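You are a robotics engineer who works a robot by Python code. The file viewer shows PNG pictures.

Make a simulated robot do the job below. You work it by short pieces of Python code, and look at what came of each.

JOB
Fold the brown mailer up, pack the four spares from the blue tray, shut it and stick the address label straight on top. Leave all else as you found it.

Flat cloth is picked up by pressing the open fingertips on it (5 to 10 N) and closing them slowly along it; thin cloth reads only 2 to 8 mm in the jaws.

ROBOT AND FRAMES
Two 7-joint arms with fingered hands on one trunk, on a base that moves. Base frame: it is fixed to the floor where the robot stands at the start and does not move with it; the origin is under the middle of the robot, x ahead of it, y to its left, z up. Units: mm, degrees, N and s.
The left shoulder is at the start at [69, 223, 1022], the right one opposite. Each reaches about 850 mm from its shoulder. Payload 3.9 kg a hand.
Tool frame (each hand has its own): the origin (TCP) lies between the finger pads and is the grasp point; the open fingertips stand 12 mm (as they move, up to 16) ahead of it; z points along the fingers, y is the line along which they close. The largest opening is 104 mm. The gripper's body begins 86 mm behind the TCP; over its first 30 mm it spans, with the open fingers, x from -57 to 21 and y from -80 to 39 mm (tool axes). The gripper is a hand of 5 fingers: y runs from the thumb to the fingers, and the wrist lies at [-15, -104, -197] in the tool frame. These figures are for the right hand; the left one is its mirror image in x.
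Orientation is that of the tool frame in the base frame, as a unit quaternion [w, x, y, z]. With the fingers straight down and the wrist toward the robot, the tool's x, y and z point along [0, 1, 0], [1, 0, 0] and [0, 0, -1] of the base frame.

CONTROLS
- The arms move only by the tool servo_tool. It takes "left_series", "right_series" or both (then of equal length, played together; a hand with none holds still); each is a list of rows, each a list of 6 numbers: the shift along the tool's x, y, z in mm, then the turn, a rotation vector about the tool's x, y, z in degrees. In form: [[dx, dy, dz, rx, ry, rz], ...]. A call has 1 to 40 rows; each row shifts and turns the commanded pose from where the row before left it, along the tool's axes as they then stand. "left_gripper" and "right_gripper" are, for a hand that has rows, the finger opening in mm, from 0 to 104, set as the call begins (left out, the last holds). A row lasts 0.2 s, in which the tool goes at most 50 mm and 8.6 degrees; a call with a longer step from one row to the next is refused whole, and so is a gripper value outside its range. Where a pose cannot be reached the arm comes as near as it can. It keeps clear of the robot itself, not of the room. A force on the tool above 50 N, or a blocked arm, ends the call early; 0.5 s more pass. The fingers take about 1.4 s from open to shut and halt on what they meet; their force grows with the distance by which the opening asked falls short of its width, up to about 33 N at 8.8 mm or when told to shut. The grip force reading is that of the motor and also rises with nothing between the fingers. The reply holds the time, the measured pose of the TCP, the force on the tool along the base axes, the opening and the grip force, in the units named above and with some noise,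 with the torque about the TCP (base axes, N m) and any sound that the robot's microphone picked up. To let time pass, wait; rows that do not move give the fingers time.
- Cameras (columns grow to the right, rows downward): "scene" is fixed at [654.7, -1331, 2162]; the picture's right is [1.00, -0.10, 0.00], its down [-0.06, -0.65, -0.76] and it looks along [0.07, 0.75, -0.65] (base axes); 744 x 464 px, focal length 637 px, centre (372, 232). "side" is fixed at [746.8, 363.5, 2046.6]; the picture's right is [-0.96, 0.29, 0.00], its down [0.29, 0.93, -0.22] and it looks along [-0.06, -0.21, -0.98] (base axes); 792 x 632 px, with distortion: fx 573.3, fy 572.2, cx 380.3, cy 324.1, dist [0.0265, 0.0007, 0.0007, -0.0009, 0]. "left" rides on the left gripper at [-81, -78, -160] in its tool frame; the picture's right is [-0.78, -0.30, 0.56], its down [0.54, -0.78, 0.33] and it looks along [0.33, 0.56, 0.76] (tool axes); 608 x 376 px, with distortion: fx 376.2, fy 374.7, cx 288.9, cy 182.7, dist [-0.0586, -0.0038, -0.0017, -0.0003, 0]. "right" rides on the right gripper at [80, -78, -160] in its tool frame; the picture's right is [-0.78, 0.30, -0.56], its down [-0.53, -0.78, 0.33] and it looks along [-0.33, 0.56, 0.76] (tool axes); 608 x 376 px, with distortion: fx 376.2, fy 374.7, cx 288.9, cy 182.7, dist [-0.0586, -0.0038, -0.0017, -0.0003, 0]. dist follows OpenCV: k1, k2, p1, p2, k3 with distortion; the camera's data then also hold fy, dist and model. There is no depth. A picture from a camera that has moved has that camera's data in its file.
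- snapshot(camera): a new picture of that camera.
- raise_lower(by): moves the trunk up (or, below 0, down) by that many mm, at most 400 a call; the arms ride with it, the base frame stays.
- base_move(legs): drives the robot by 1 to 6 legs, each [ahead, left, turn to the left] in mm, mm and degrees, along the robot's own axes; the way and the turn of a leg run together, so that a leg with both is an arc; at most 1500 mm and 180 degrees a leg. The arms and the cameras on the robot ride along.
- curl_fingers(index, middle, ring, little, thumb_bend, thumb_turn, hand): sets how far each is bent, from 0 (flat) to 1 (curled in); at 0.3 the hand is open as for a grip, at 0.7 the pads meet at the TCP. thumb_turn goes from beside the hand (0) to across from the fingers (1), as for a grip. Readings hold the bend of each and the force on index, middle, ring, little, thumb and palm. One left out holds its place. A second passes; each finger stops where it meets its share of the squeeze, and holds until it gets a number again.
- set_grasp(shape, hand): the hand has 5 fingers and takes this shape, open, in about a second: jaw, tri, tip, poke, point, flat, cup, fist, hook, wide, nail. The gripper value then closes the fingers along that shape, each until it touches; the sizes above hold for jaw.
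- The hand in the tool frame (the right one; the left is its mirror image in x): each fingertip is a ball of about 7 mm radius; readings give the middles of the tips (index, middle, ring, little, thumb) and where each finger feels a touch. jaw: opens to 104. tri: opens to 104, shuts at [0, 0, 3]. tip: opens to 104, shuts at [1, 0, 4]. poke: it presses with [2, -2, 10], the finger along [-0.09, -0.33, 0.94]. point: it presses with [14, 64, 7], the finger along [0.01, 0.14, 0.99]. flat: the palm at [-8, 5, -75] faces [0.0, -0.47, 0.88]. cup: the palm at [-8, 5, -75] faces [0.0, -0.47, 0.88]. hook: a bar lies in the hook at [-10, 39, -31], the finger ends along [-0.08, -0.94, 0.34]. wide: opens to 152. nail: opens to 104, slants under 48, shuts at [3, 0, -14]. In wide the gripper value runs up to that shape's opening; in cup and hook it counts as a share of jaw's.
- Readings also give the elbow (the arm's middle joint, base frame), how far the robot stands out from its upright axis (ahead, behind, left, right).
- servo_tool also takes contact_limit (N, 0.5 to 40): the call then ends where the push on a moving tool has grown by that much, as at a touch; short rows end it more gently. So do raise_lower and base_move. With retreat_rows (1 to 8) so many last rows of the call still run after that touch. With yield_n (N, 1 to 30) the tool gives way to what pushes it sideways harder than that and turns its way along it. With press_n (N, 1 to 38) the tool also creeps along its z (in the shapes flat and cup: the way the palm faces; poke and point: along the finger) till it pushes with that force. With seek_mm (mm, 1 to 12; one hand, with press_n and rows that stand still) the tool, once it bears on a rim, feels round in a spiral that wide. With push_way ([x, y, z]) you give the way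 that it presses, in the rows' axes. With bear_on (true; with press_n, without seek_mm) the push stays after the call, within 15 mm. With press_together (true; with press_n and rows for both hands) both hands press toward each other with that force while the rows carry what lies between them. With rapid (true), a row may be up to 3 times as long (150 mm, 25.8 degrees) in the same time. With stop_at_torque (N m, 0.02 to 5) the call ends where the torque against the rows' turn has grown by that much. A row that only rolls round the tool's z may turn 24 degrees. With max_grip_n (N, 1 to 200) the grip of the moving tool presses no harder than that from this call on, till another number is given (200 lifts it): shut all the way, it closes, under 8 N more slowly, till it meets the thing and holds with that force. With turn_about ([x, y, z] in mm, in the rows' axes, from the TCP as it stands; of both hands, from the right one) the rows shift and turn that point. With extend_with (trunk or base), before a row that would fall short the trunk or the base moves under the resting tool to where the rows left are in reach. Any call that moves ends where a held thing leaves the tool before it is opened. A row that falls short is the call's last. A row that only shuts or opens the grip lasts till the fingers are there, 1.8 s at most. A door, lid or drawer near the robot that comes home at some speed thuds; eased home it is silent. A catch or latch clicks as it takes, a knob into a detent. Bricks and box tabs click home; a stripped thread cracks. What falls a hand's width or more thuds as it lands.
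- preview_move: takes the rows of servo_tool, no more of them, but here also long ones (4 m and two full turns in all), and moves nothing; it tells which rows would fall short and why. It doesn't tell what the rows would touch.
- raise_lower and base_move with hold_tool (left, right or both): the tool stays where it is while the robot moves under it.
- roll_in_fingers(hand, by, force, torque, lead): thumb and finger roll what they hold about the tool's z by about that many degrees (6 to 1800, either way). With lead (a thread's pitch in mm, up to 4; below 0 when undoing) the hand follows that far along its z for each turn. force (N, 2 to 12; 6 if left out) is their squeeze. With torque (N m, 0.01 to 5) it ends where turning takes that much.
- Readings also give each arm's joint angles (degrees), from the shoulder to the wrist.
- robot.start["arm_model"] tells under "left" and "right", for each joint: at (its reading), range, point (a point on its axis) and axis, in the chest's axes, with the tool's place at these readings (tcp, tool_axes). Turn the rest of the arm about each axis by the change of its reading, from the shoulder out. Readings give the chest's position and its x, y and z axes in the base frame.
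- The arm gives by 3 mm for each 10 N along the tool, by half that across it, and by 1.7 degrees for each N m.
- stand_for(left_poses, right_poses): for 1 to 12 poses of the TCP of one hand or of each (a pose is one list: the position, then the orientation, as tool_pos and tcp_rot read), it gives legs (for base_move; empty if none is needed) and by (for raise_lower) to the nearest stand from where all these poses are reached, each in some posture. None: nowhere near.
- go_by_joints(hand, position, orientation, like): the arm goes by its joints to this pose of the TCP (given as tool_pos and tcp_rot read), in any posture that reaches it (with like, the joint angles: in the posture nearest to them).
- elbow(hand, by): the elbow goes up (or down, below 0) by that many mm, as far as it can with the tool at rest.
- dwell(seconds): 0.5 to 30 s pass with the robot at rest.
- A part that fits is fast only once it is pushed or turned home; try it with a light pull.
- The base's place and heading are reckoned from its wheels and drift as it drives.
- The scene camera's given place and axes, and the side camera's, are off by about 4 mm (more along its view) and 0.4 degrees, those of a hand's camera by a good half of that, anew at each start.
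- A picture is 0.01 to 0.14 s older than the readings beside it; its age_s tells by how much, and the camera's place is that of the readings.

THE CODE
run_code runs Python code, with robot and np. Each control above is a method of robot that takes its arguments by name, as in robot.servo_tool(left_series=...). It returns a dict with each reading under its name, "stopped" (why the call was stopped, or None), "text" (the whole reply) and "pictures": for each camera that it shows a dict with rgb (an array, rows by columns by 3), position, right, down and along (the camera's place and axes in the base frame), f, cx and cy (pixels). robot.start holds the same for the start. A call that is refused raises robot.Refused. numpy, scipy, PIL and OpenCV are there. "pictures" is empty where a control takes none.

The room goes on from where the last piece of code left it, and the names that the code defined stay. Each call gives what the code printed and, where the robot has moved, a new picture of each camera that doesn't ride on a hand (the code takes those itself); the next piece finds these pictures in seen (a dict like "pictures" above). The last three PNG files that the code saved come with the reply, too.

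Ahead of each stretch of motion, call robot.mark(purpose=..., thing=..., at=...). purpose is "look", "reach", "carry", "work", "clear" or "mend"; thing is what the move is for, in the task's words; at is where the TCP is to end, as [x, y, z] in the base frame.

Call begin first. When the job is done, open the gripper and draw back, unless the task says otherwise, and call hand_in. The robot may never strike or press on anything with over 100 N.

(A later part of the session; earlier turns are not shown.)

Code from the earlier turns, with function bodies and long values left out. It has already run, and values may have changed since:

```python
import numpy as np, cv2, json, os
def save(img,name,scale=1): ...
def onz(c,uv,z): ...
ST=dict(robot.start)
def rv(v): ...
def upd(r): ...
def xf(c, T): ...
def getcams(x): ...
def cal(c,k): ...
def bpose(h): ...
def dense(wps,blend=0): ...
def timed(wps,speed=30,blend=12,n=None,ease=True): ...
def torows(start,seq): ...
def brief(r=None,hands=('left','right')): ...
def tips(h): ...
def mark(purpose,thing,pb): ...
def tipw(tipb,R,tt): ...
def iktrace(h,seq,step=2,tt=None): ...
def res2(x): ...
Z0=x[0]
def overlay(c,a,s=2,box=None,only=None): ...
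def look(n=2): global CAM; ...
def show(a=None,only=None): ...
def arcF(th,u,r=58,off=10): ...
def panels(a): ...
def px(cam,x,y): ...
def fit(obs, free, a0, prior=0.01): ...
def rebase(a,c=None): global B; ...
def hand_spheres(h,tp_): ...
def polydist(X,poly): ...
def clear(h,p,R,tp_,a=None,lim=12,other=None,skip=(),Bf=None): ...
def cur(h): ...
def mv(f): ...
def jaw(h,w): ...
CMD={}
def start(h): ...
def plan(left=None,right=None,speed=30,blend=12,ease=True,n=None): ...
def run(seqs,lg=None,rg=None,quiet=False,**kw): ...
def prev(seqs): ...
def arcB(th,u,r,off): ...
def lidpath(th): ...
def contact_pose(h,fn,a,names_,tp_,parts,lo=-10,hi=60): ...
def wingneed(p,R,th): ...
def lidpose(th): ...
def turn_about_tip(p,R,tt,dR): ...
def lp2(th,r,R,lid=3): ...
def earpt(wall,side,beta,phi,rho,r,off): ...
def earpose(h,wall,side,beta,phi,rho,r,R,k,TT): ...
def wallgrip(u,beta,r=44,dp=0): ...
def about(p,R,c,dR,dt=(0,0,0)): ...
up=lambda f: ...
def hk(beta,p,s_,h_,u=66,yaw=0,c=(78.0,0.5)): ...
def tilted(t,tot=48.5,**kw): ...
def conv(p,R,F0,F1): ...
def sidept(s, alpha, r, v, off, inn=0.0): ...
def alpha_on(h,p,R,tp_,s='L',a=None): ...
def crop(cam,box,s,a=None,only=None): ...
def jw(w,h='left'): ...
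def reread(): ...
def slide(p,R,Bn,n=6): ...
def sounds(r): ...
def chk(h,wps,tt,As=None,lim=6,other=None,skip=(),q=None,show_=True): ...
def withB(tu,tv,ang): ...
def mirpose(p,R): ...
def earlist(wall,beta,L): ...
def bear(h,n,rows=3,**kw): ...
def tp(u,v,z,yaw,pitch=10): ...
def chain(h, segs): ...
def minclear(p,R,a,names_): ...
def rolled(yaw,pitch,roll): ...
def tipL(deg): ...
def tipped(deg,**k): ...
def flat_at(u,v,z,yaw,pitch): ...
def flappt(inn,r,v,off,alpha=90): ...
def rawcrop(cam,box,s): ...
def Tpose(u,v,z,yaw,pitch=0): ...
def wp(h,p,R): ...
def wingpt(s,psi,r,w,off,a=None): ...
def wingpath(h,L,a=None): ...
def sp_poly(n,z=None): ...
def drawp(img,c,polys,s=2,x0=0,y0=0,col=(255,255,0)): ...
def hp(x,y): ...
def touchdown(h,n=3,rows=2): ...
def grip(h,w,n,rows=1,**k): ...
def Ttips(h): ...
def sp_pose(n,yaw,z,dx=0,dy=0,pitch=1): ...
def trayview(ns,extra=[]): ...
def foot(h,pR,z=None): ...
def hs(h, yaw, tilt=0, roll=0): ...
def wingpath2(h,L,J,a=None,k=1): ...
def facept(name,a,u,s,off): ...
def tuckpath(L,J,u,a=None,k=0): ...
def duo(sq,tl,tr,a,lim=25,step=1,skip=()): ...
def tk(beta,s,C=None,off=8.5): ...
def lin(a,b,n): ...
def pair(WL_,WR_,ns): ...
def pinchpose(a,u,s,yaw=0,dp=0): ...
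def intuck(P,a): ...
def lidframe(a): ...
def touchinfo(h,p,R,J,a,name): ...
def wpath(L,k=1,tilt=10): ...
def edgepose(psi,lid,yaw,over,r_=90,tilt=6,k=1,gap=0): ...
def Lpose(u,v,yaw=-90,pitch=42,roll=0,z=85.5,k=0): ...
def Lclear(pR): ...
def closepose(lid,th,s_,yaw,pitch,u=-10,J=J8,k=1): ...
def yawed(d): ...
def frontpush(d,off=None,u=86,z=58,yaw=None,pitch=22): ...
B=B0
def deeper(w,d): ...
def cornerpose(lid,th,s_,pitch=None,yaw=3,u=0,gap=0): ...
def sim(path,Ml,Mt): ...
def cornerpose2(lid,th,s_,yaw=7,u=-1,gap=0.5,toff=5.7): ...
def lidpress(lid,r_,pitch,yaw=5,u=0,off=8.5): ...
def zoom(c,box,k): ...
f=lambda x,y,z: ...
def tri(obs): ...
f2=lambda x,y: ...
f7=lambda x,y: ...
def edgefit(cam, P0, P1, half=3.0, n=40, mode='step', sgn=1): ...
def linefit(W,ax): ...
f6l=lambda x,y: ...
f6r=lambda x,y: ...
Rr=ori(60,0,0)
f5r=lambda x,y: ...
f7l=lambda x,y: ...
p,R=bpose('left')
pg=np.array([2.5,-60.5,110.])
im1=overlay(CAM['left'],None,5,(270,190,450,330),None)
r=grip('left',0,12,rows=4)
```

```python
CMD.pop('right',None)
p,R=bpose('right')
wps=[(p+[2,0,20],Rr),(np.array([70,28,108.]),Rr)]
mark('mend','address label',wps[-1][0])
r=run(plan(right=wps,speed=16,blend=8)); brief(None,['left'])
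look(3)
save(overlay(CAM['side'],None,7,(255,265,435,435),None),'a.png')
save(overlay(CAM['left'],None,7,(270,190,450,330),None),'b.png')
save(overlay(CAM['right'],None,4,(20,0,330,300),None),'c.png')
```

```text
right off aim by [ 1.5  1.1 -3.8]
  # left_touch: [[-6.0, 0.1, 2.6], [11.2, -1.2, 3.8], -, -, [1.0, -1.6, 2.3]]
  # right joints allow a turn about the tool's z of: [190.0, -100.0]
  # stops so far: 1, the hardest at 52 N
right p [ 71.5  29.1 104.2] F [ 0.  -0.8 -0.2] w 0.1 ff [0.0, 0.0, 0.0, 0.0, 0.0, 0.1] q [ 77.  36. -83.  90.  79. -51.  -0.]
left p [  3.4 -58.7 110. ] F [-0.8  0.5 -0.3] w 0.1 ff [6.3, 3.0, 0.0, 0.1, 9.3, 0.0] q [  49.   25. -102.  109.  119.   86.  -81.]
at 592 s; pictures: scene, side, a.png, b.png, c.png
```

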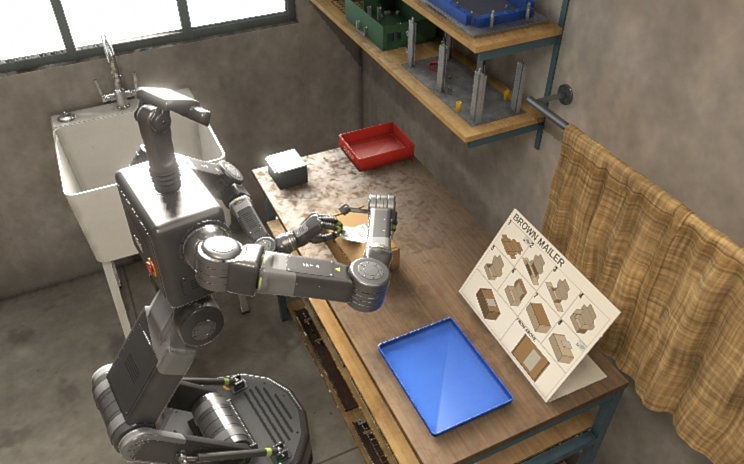

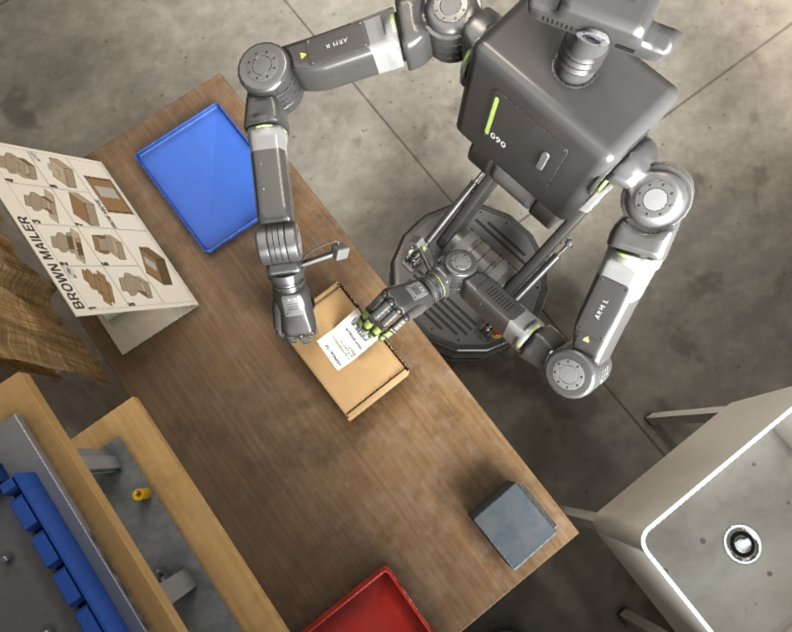

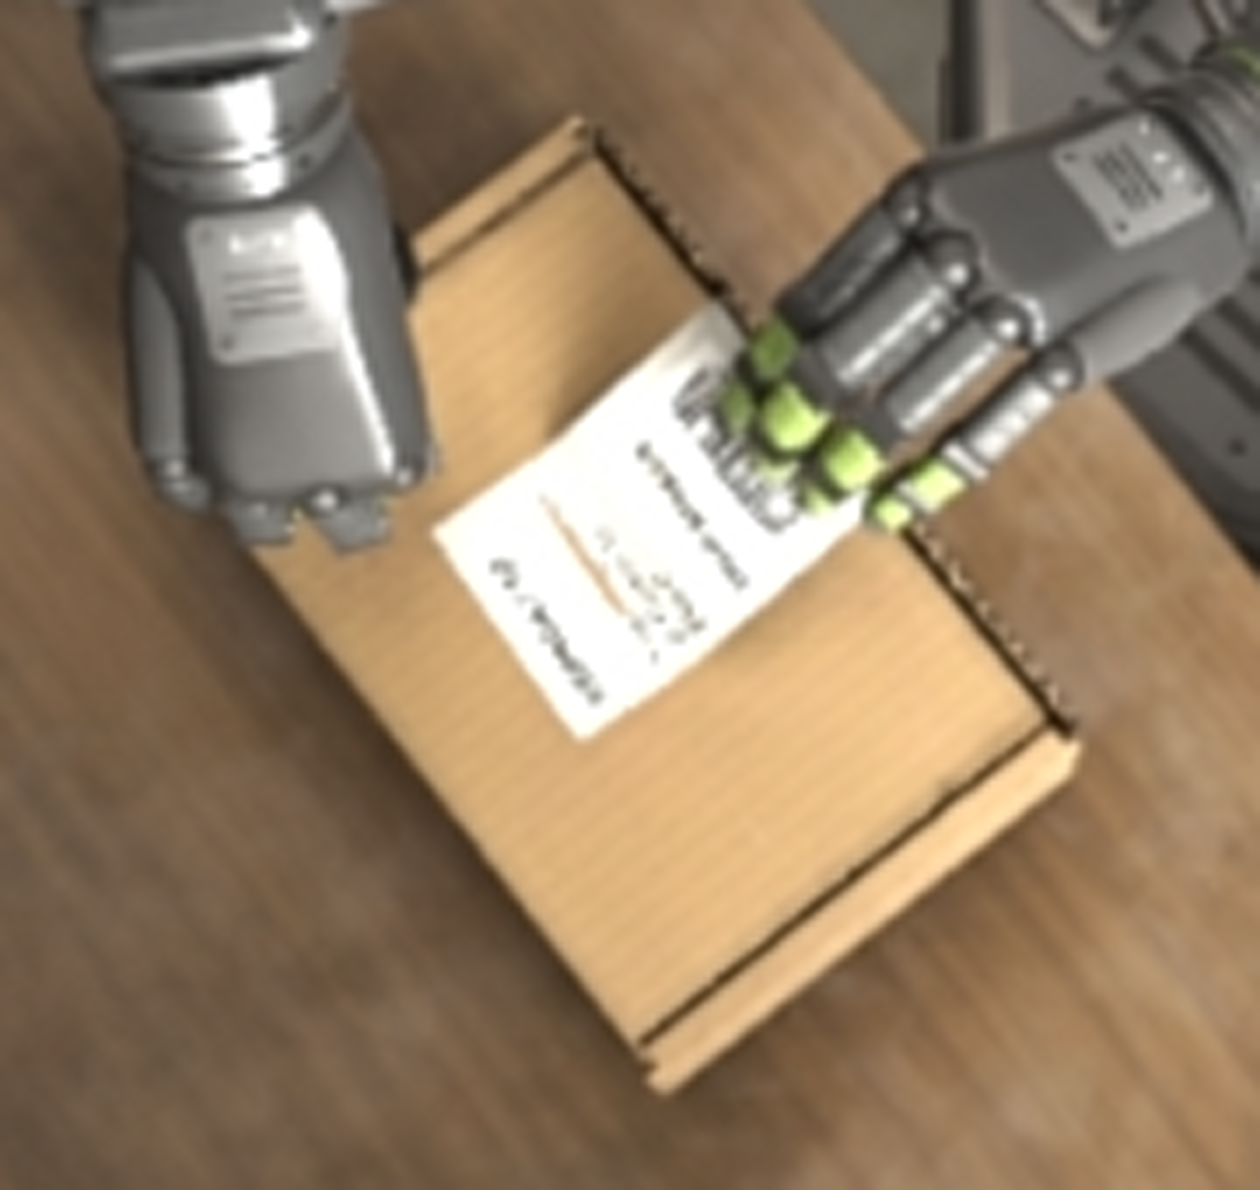

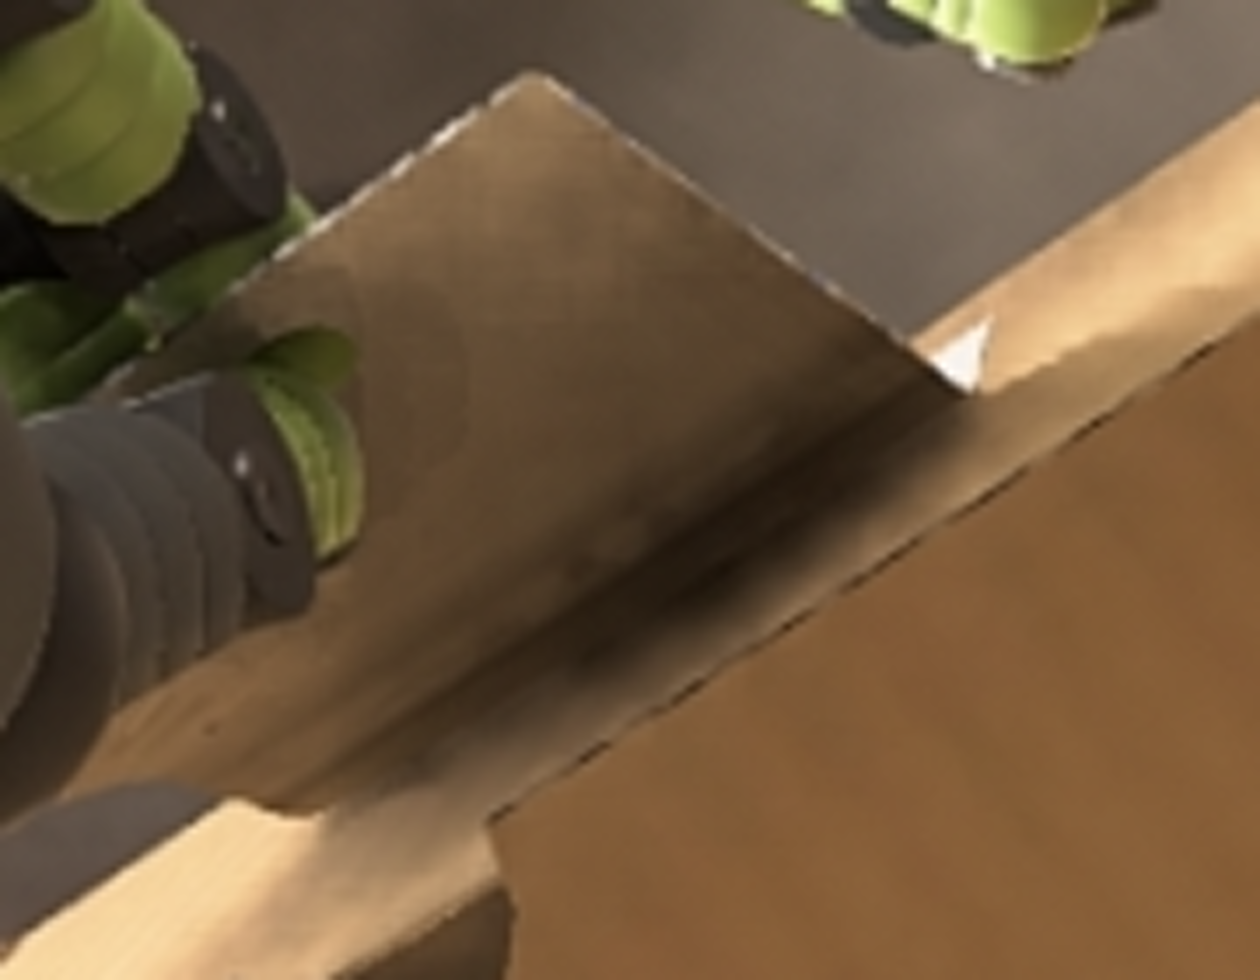

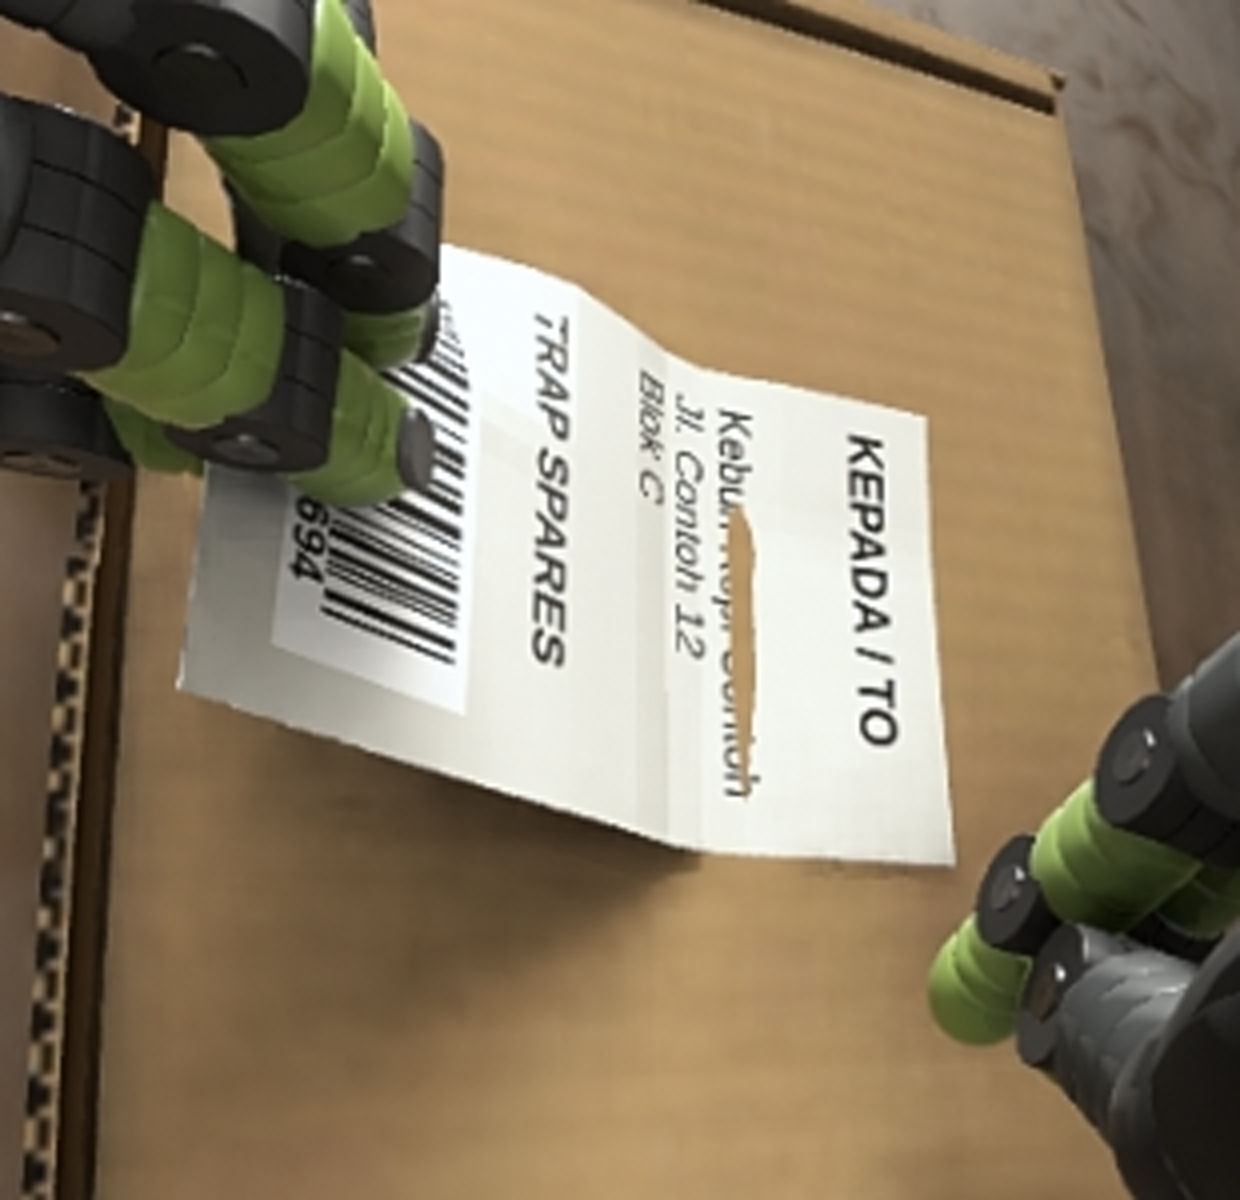

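```python
CMD.pop('right',None); CMD.pop('left',None)
mark('mend','address label',np.array([70,28,88.]))
r=run(plan(right=[(np.array([70,28,93.]),Rr)],speed=8),quiet=True)
r=bear('right',8,rows=4); brief(r,['right'])
p,R=bpose('left'); RL0=R.copy()
h2=np.array([0,-3,77.])
def arcp(el,rad): return np.array([3.4,h2[1]-rad*np.cos(np.radians(el)),h2[2]+rad*np.sin(np.radians(el))])
wps=[(arcp(45,64),rv([-5,0,0])@R),(arcp(60,64),rv([-12,0,0])@R)]
s1=timed([(p,R)]+wps,9,5); s2=timed([wps[-1],(wps[-1][0]+[0,0,14],wps[-1][1])],2,0,ease=False)
print(prev({'left':s1+s2}))
mark('mend','address label',s2[-1][0])
r=run({'left':s1+s2},contact_limit=6); brief(None,['right'])
look(2)
save(overlay(CAM['side'],None,7,(255,265,435,435),None),'a.png')
save(overlay(CAM['left'],None,3,(200,100,608,376),None),'b.png')
save(overlay(CAM['right'],None,4,(20,0,330,300),None),'c.png')
```

```text
# left_mean force: [0.33, 0.39, 0.27]
  # left_touch: [[-6.0, 0.3, 2.8], [10.8, -0.4, 2.9], -, -, [1.3, -1.3, 3.3]]
  # right_mean force: [-0.01, -0.14, 2.37]
  # right joints allow a turn about the tool's z of: [190.0, -100.0]
  # stops so far: 1, the hardest at 52 N
right p [69.3 27.4 87.2] F [ 1.3 -1.3  9.5] w 0.1 ff [0.1, 0.0, 0.0, 0.1, 0.0, 0.0] q [ 75.  36. -84.  90.  77. -49.   1.]
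every row is in reach
True
left off aim by [ 1.2 -2.4 -2.3]
  # left_touch: [[-5.6, -1.5, 4.6], [11.7, 0.0, 3.1], -, -, [0.8, -0.1, 3.3]]
  # left joints allow a turn about the tool's z of: [100.0, -100.0]
  # stops so far: 1, the hardest at 52 N
left p [  4.6 -37.4 144.1] F [0.1 0.4 0.2] w 0.1 ff [6.4, 3.0, 0.0, 0.0, 9.5, 0.0] q [ 55.  26. -94. 117. 140.  81. -92.]
right p [69.2 27.5 87.2] F [ 2.4 -0.5  7.8] w 0.1 ff [0.0, 0.0, 0.0, 0.1, 0.0, 0.0] q [ 75.  36. -84.  90.  77. -49.   1.]
at 598 s; pictures: scene, side, a.png, b.png, c.png
```

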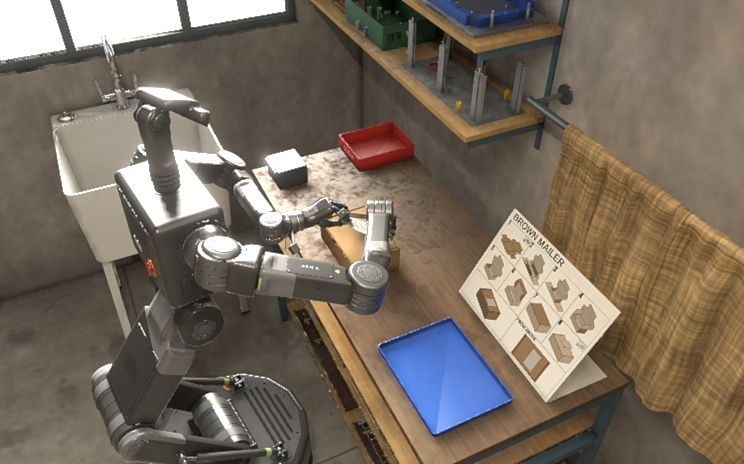

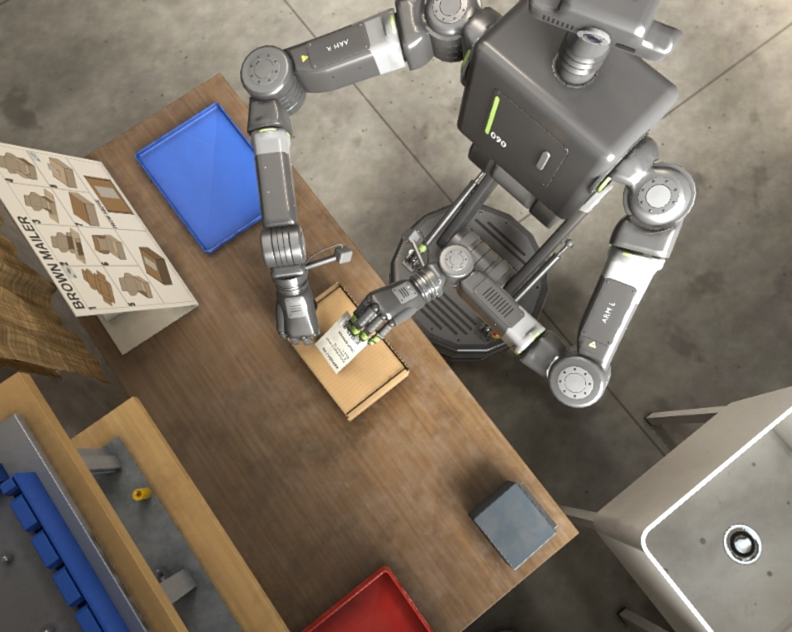

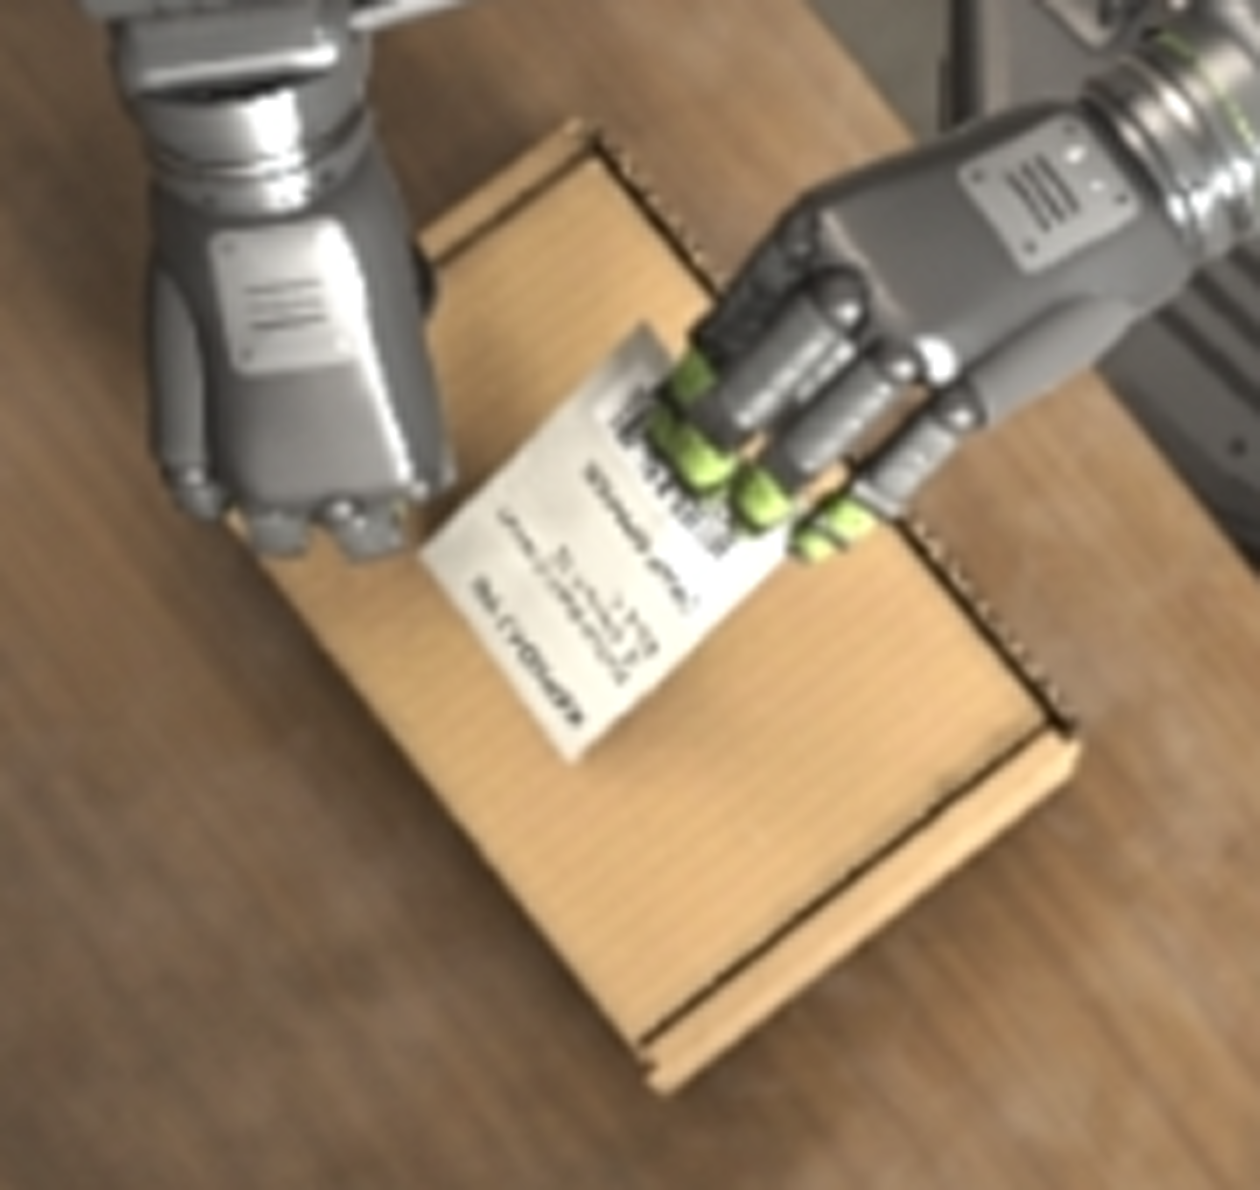

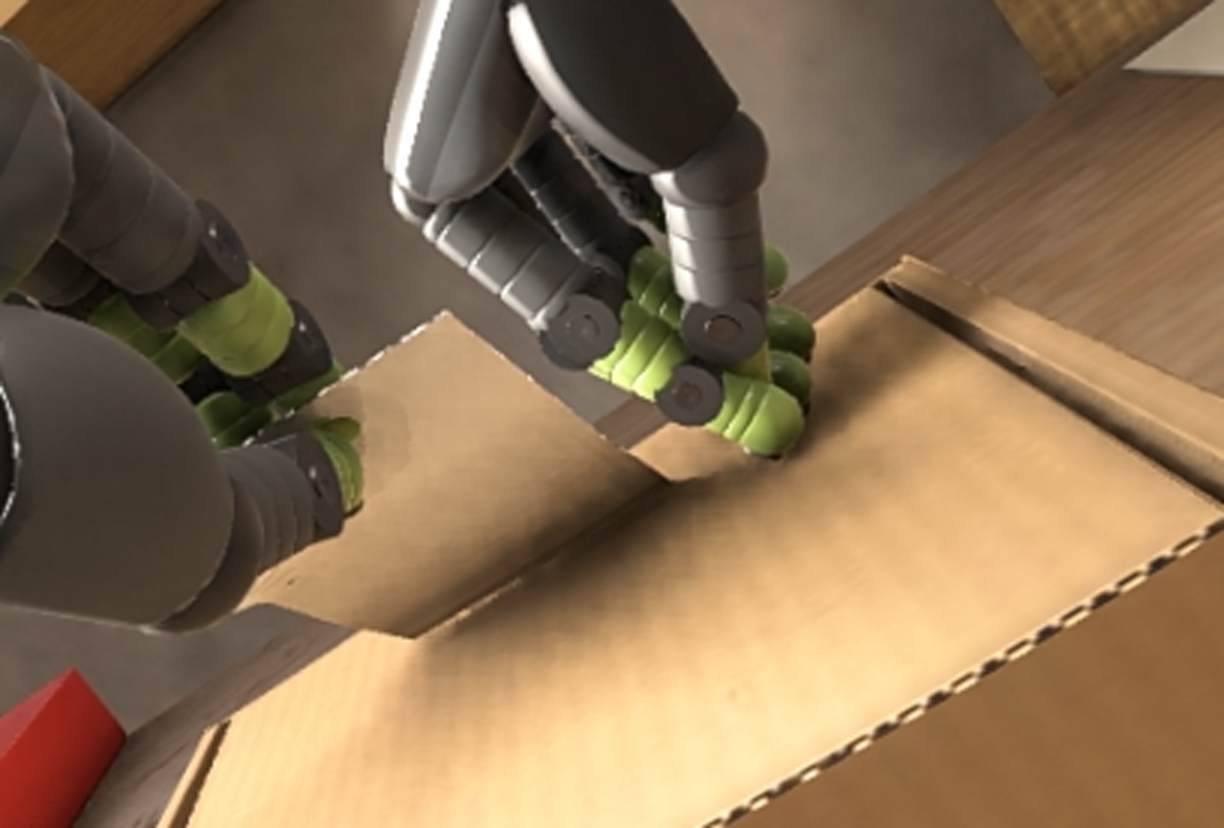

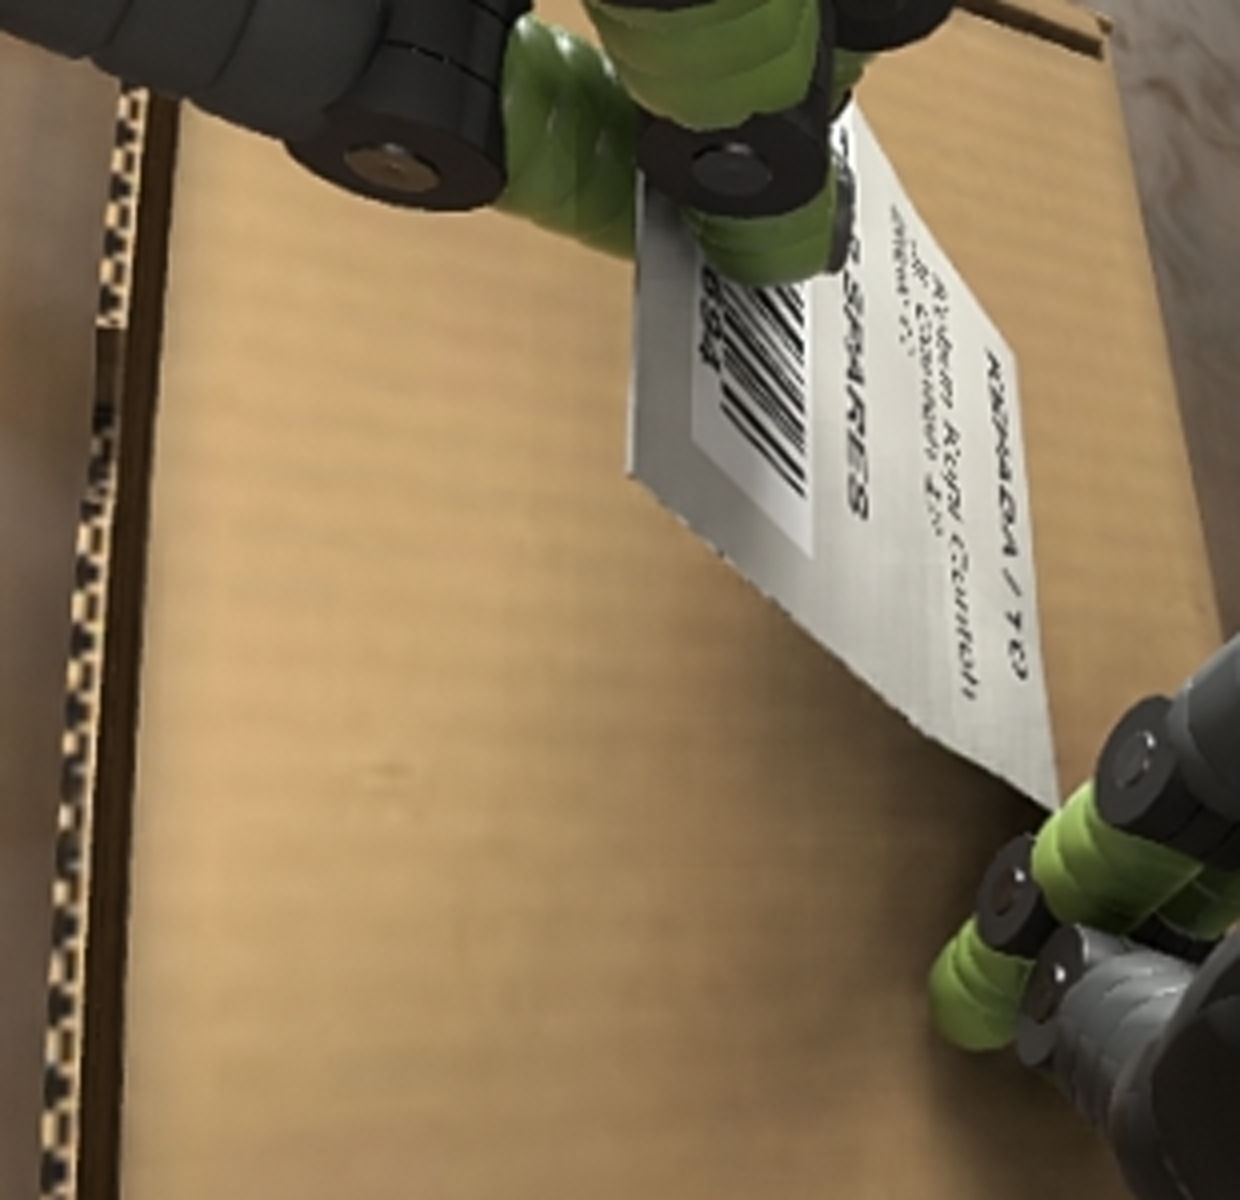

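```python
f3l=lambda x,y:((x+.5)/3-.5+200,(y+.5)/3-.5+100)
f4r=lambda x,y:((x+.5)/4-.5+20,(y+.5)/4-.5+0)
NR=tri([('left',f3l(446,310)),('side',f7(641,320)),('right',f4r(628,474))])
FR=tri([('left',f3l(670,481)),('side',f7(417,551)),('right',f4r(1059,813))])
FL=tri([('left',f3l(414,638)),('side',f7(571,768)),('right',f4r(1014,353))])
print(NR,FR,FL,sep='\n')
wv=FR[0]-FL[0]; print(wv,np.linalg.norm(wv),np.degrees(np.arctan2(wv[1],wv[0])),np.degrees(np.arcsin(wv[2]/np.linalg.norm(wv))))
lv=FR[0]-NR[0]; print(lv,np.linalg.norm(lv),np.degrees(np.arccos(lv@wv/np.linalg.norm(lv)/np.linalg.norm(wv))))
p,R=bpose('left'); fm=(FR[0]+FL[0])/2; print(p,fm,np.linalg.norm(fm-p), R.T@(NR[0]-p))
print('back',linefit(edgefit('side',np.array([-100,77,78.]),np.array([30,77,78.])),0))
print('left',linefit(edgefit('side',np.array([-124,-65,78.]),np.array([-124,70,78.])),1))
```

```text
(array([ 42.2, -46.2, 150.9]), [0.5, 1.1, 0.2])
(array([42.3, 39.2, 78.3]), [0.5, 0.6, 0.7])
(array([-33.9,  42.8,  78.9]), [0.8, 1.6, 0.3])
[76.2 -3.6 -0.6] 76.28160971561213 -2.695380897481427 -0.4448398359448693
[  0.2  85.4 -72.6] 112.08750084547168 91.67274317683854
[  4.6 -37.4 144.1] [ 4.2 41.  78.6] 102.1761144656573 [-37.5   4.1 -10.7]
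back ang 0.26 off 77.2 sd 0.09
left ang 0.30 off -125.2 sd 0.10
at 598 s; pictures: none, as the robot has not moved
```

```python
CMD.pop('right',None); CMD.pop('left',None)
R2=rv([0,0,2.0])@rv([12,0,0])@RL0
wl=[(np.array([4.0,-34,151.]),rv([-9,0,0])@R2),(np.array([3.0,-26,142.5]),R2)]
sq=plan(left=wl,right=[(np.array([70,31,113.]),Rr)],speed=14,blend=5)
print(len(sq['left']))
mark('mend','address label',wl[-1][0])
r=run(sq)
look(3)
save(overlay(CAM['side'],None,7,(255,265,435,435),None),'a.png')
save(overlay(CAM['left'],None,6,(270,185,460,365),None),'b.png')
save(overlay(CAM['right'],None,4,(20,0,330,300),None),'c.png')
```

```text
11
left off aim by [-2.2  0.9  0.9]
right off aim by [-0.  -0.2 -6.5]
  # left_touch: [[-6.9, -0.6, 2.8], [11.9, 0.4, 3.9], -, -, [-0.7, -2.5, 3.1]]
  # left joints allow a turn about the tool's z of: [110.0, -130.0]
  # right joints allow a turn about the tool's z of: [180.0, -90.0]
  # stops so far: 1, the hardest at 52 N
left p [  0.8 -25.1 143.4] F [ 0.6 -0.2 -0.2] w 0.1 ff [6.4, 3.6, 0.0, 0.0, 9.9, 0.0] q [  51.   22. -100.  100.  111.   86.  -77.]
right p [ 70.   30.8 106.5] F [-0.5 -0.4  0.4] w 0.1 ff [0.0, 0.0, 0.0, 0.0, 0.0, 0.0] q [ 77.  36. -83.  89.  79. -52.  -0.]
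at 601 s; pictures: scene, side, a.png, b.png, c.png
```

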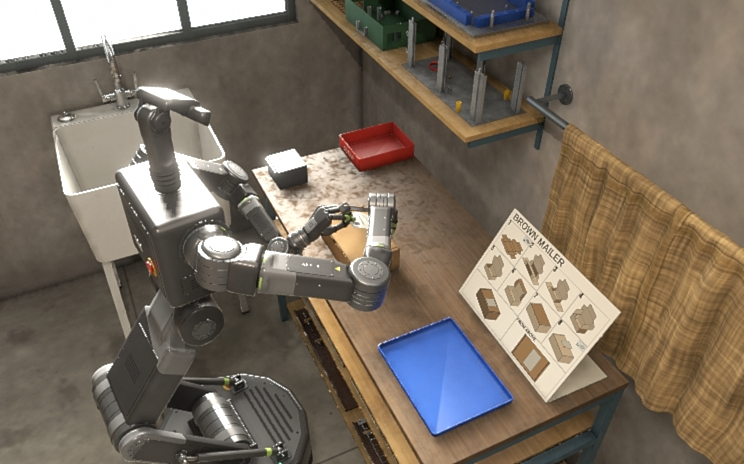

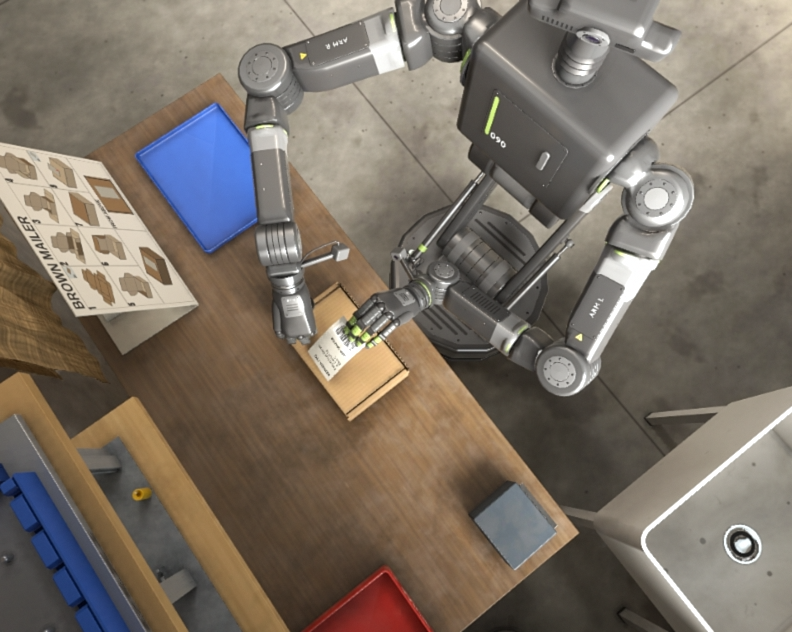

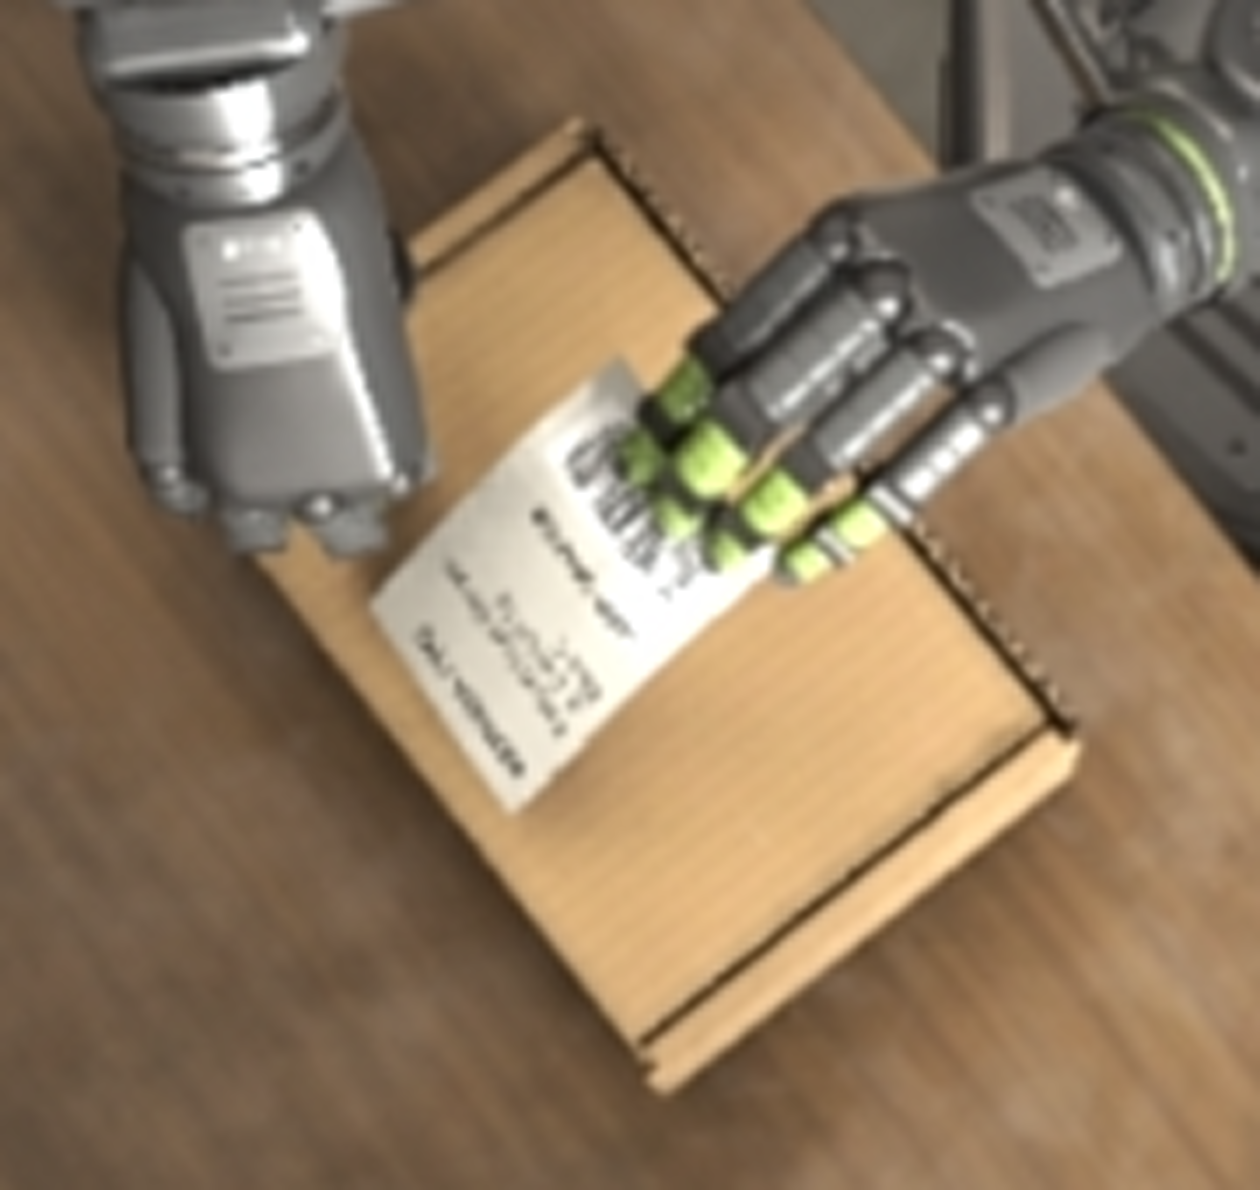

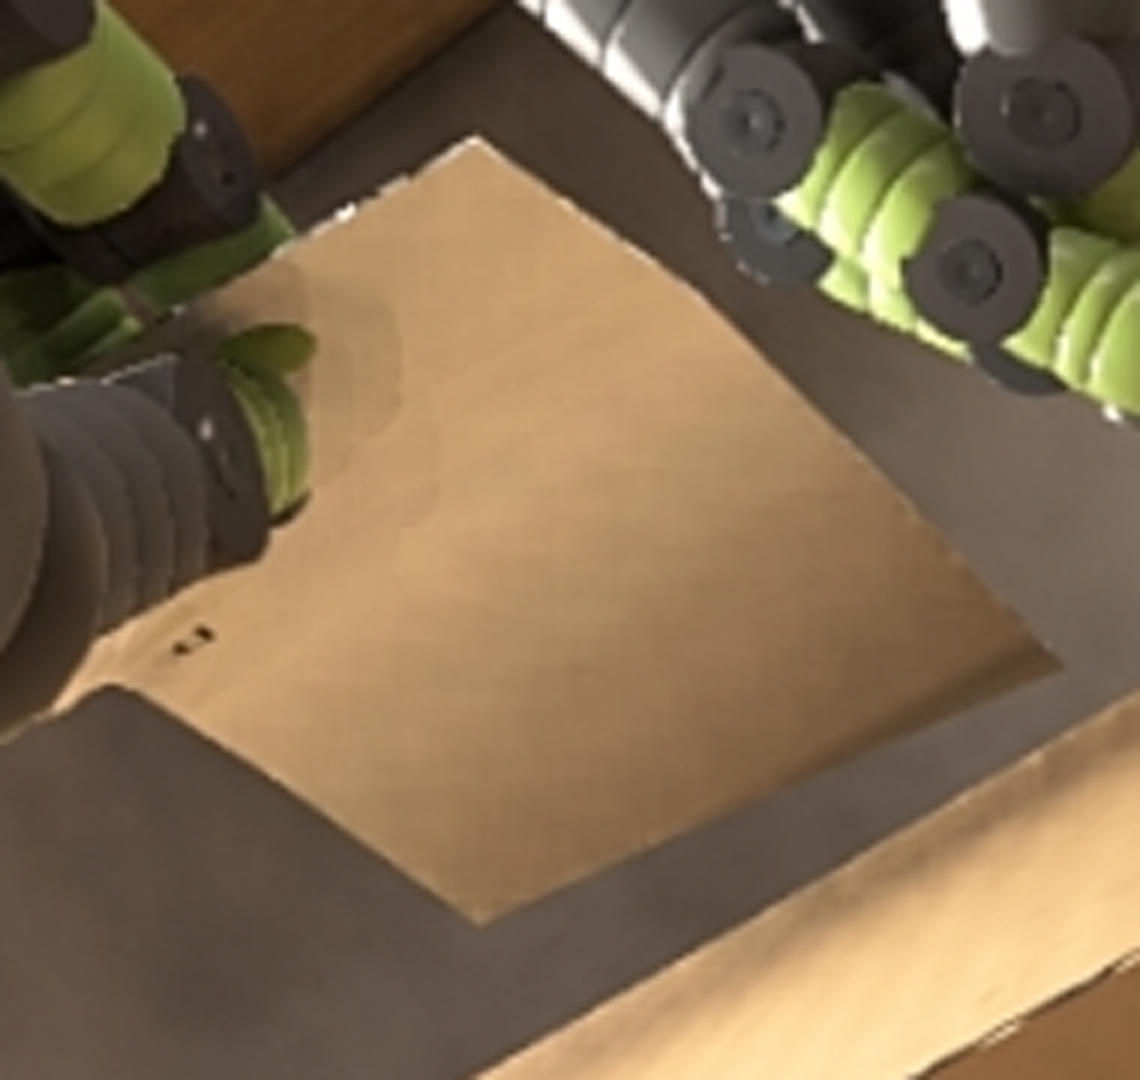

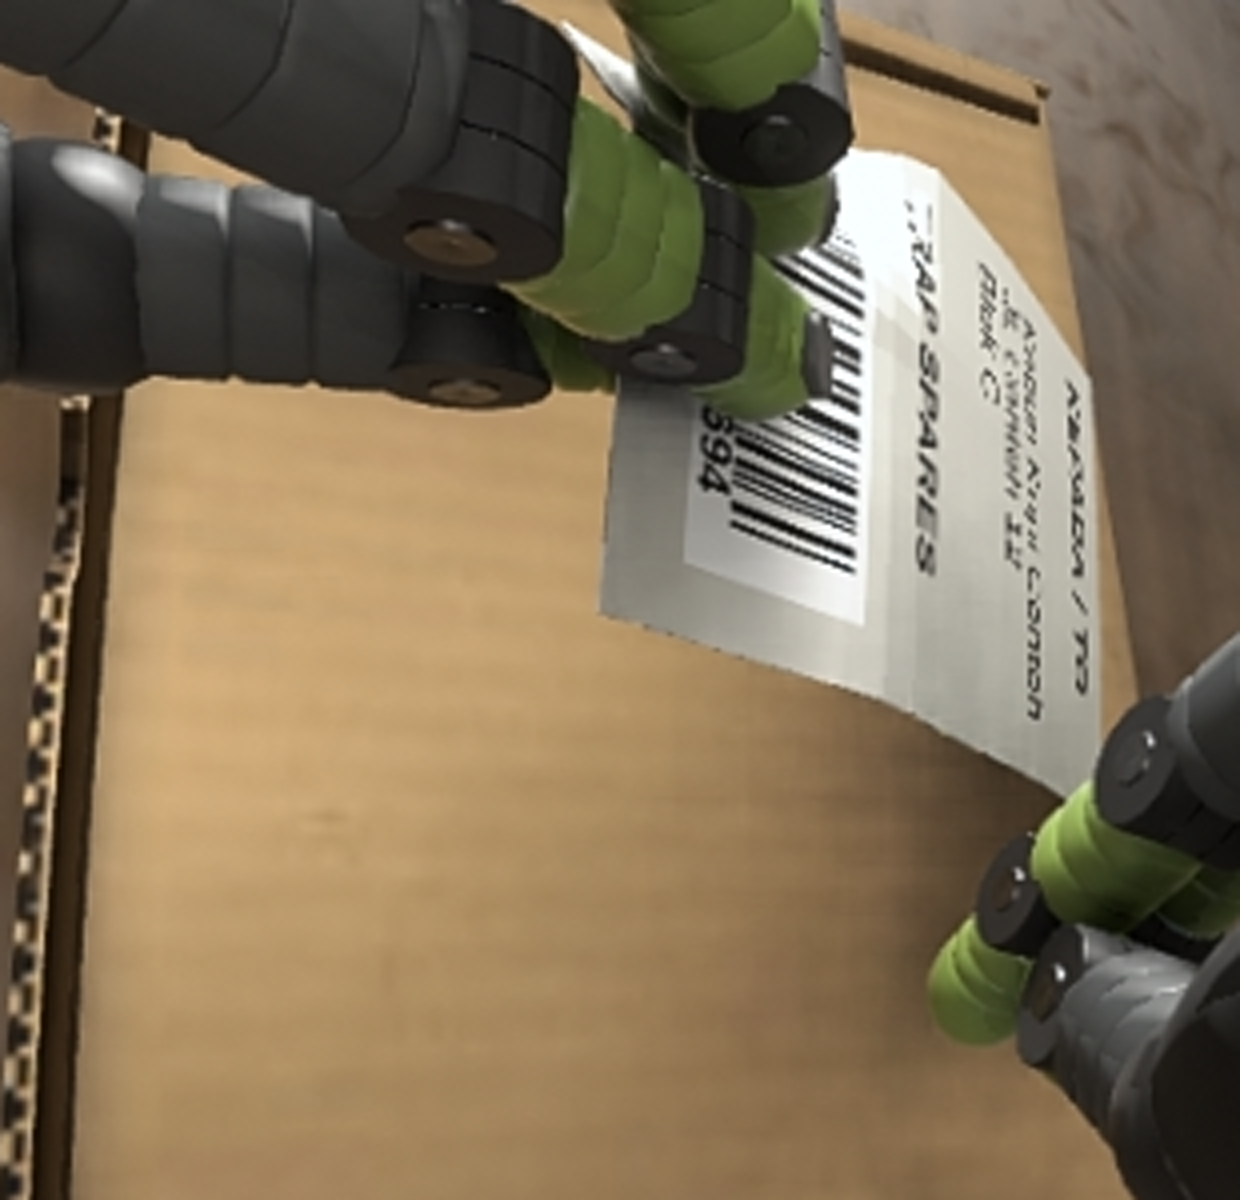

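```python
look(4)
save(overlay(CAM['left'],None,12,(255,240,345,330),None),'b.png')
save(overlay(CAM['right'],None,9,(140,0,280,110),None),'c.png')
save(overlay(CAM['side'],None,16,(320,305,385,370),None),'a.png')
NR=tri([('left',f6l(476,135)),('side',f7(616,355)),('right',f4r(601,610))])
FR=tri([('left',f6l(1068,667)),('side',f7(369,606))])
FL=tri([('left',f6l(482,927)),('side',f7(512,817)),('right',f4r(1090,378))])
K1=tri([('left',f6l(110,686)),('right',f4r(915,160))])
print(NR,FR,FL,K1,sep='\n')
wv=FR[0]-FL[0]; print(wv,np.linalg.norm(wv),np.degrees(np.arctan2(wv[1],wv[0])),np.degrees(np.arcsin(wv[2]/np.linalg.norm(wv))))
print(tips('left').round(1)); print(np.array(ST['left_fingertips']))
```

```text
(array([ 39.6, -35.5, 142.6]), [0.7, 0.4, 0.6])
(array([38.4, 60.3, 83.4]), [0.5, 1.1])
(array([-38. ,  64.2,  92.1]), [0.9, 0.3, 0.8])
(array([-35.4,   9.4, 130.9]), [0.6, 0.6])
[76.3 -3.9 -8.8] 76.94349308165272 -2.9182089309058603 -6.547417362756468
[[  7.7 -20.7 144.3]
 [-10.  -20.5 148.1]
 [-26.4 -25.3 145.7]
 [-42.6 -36.6 151.1]
 [ -0.1 -23.7 136. ]]
[[ -6.8   2.4   3.9]
 [ 11.1   4.7   3.8]
 [ 27.3  -0.1   0.1]
 [ 44.    1.4 -11.6]
 [  0.2  -7.    3. ]]
at 601 s; pictures: b.png, c.png, a.png
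```

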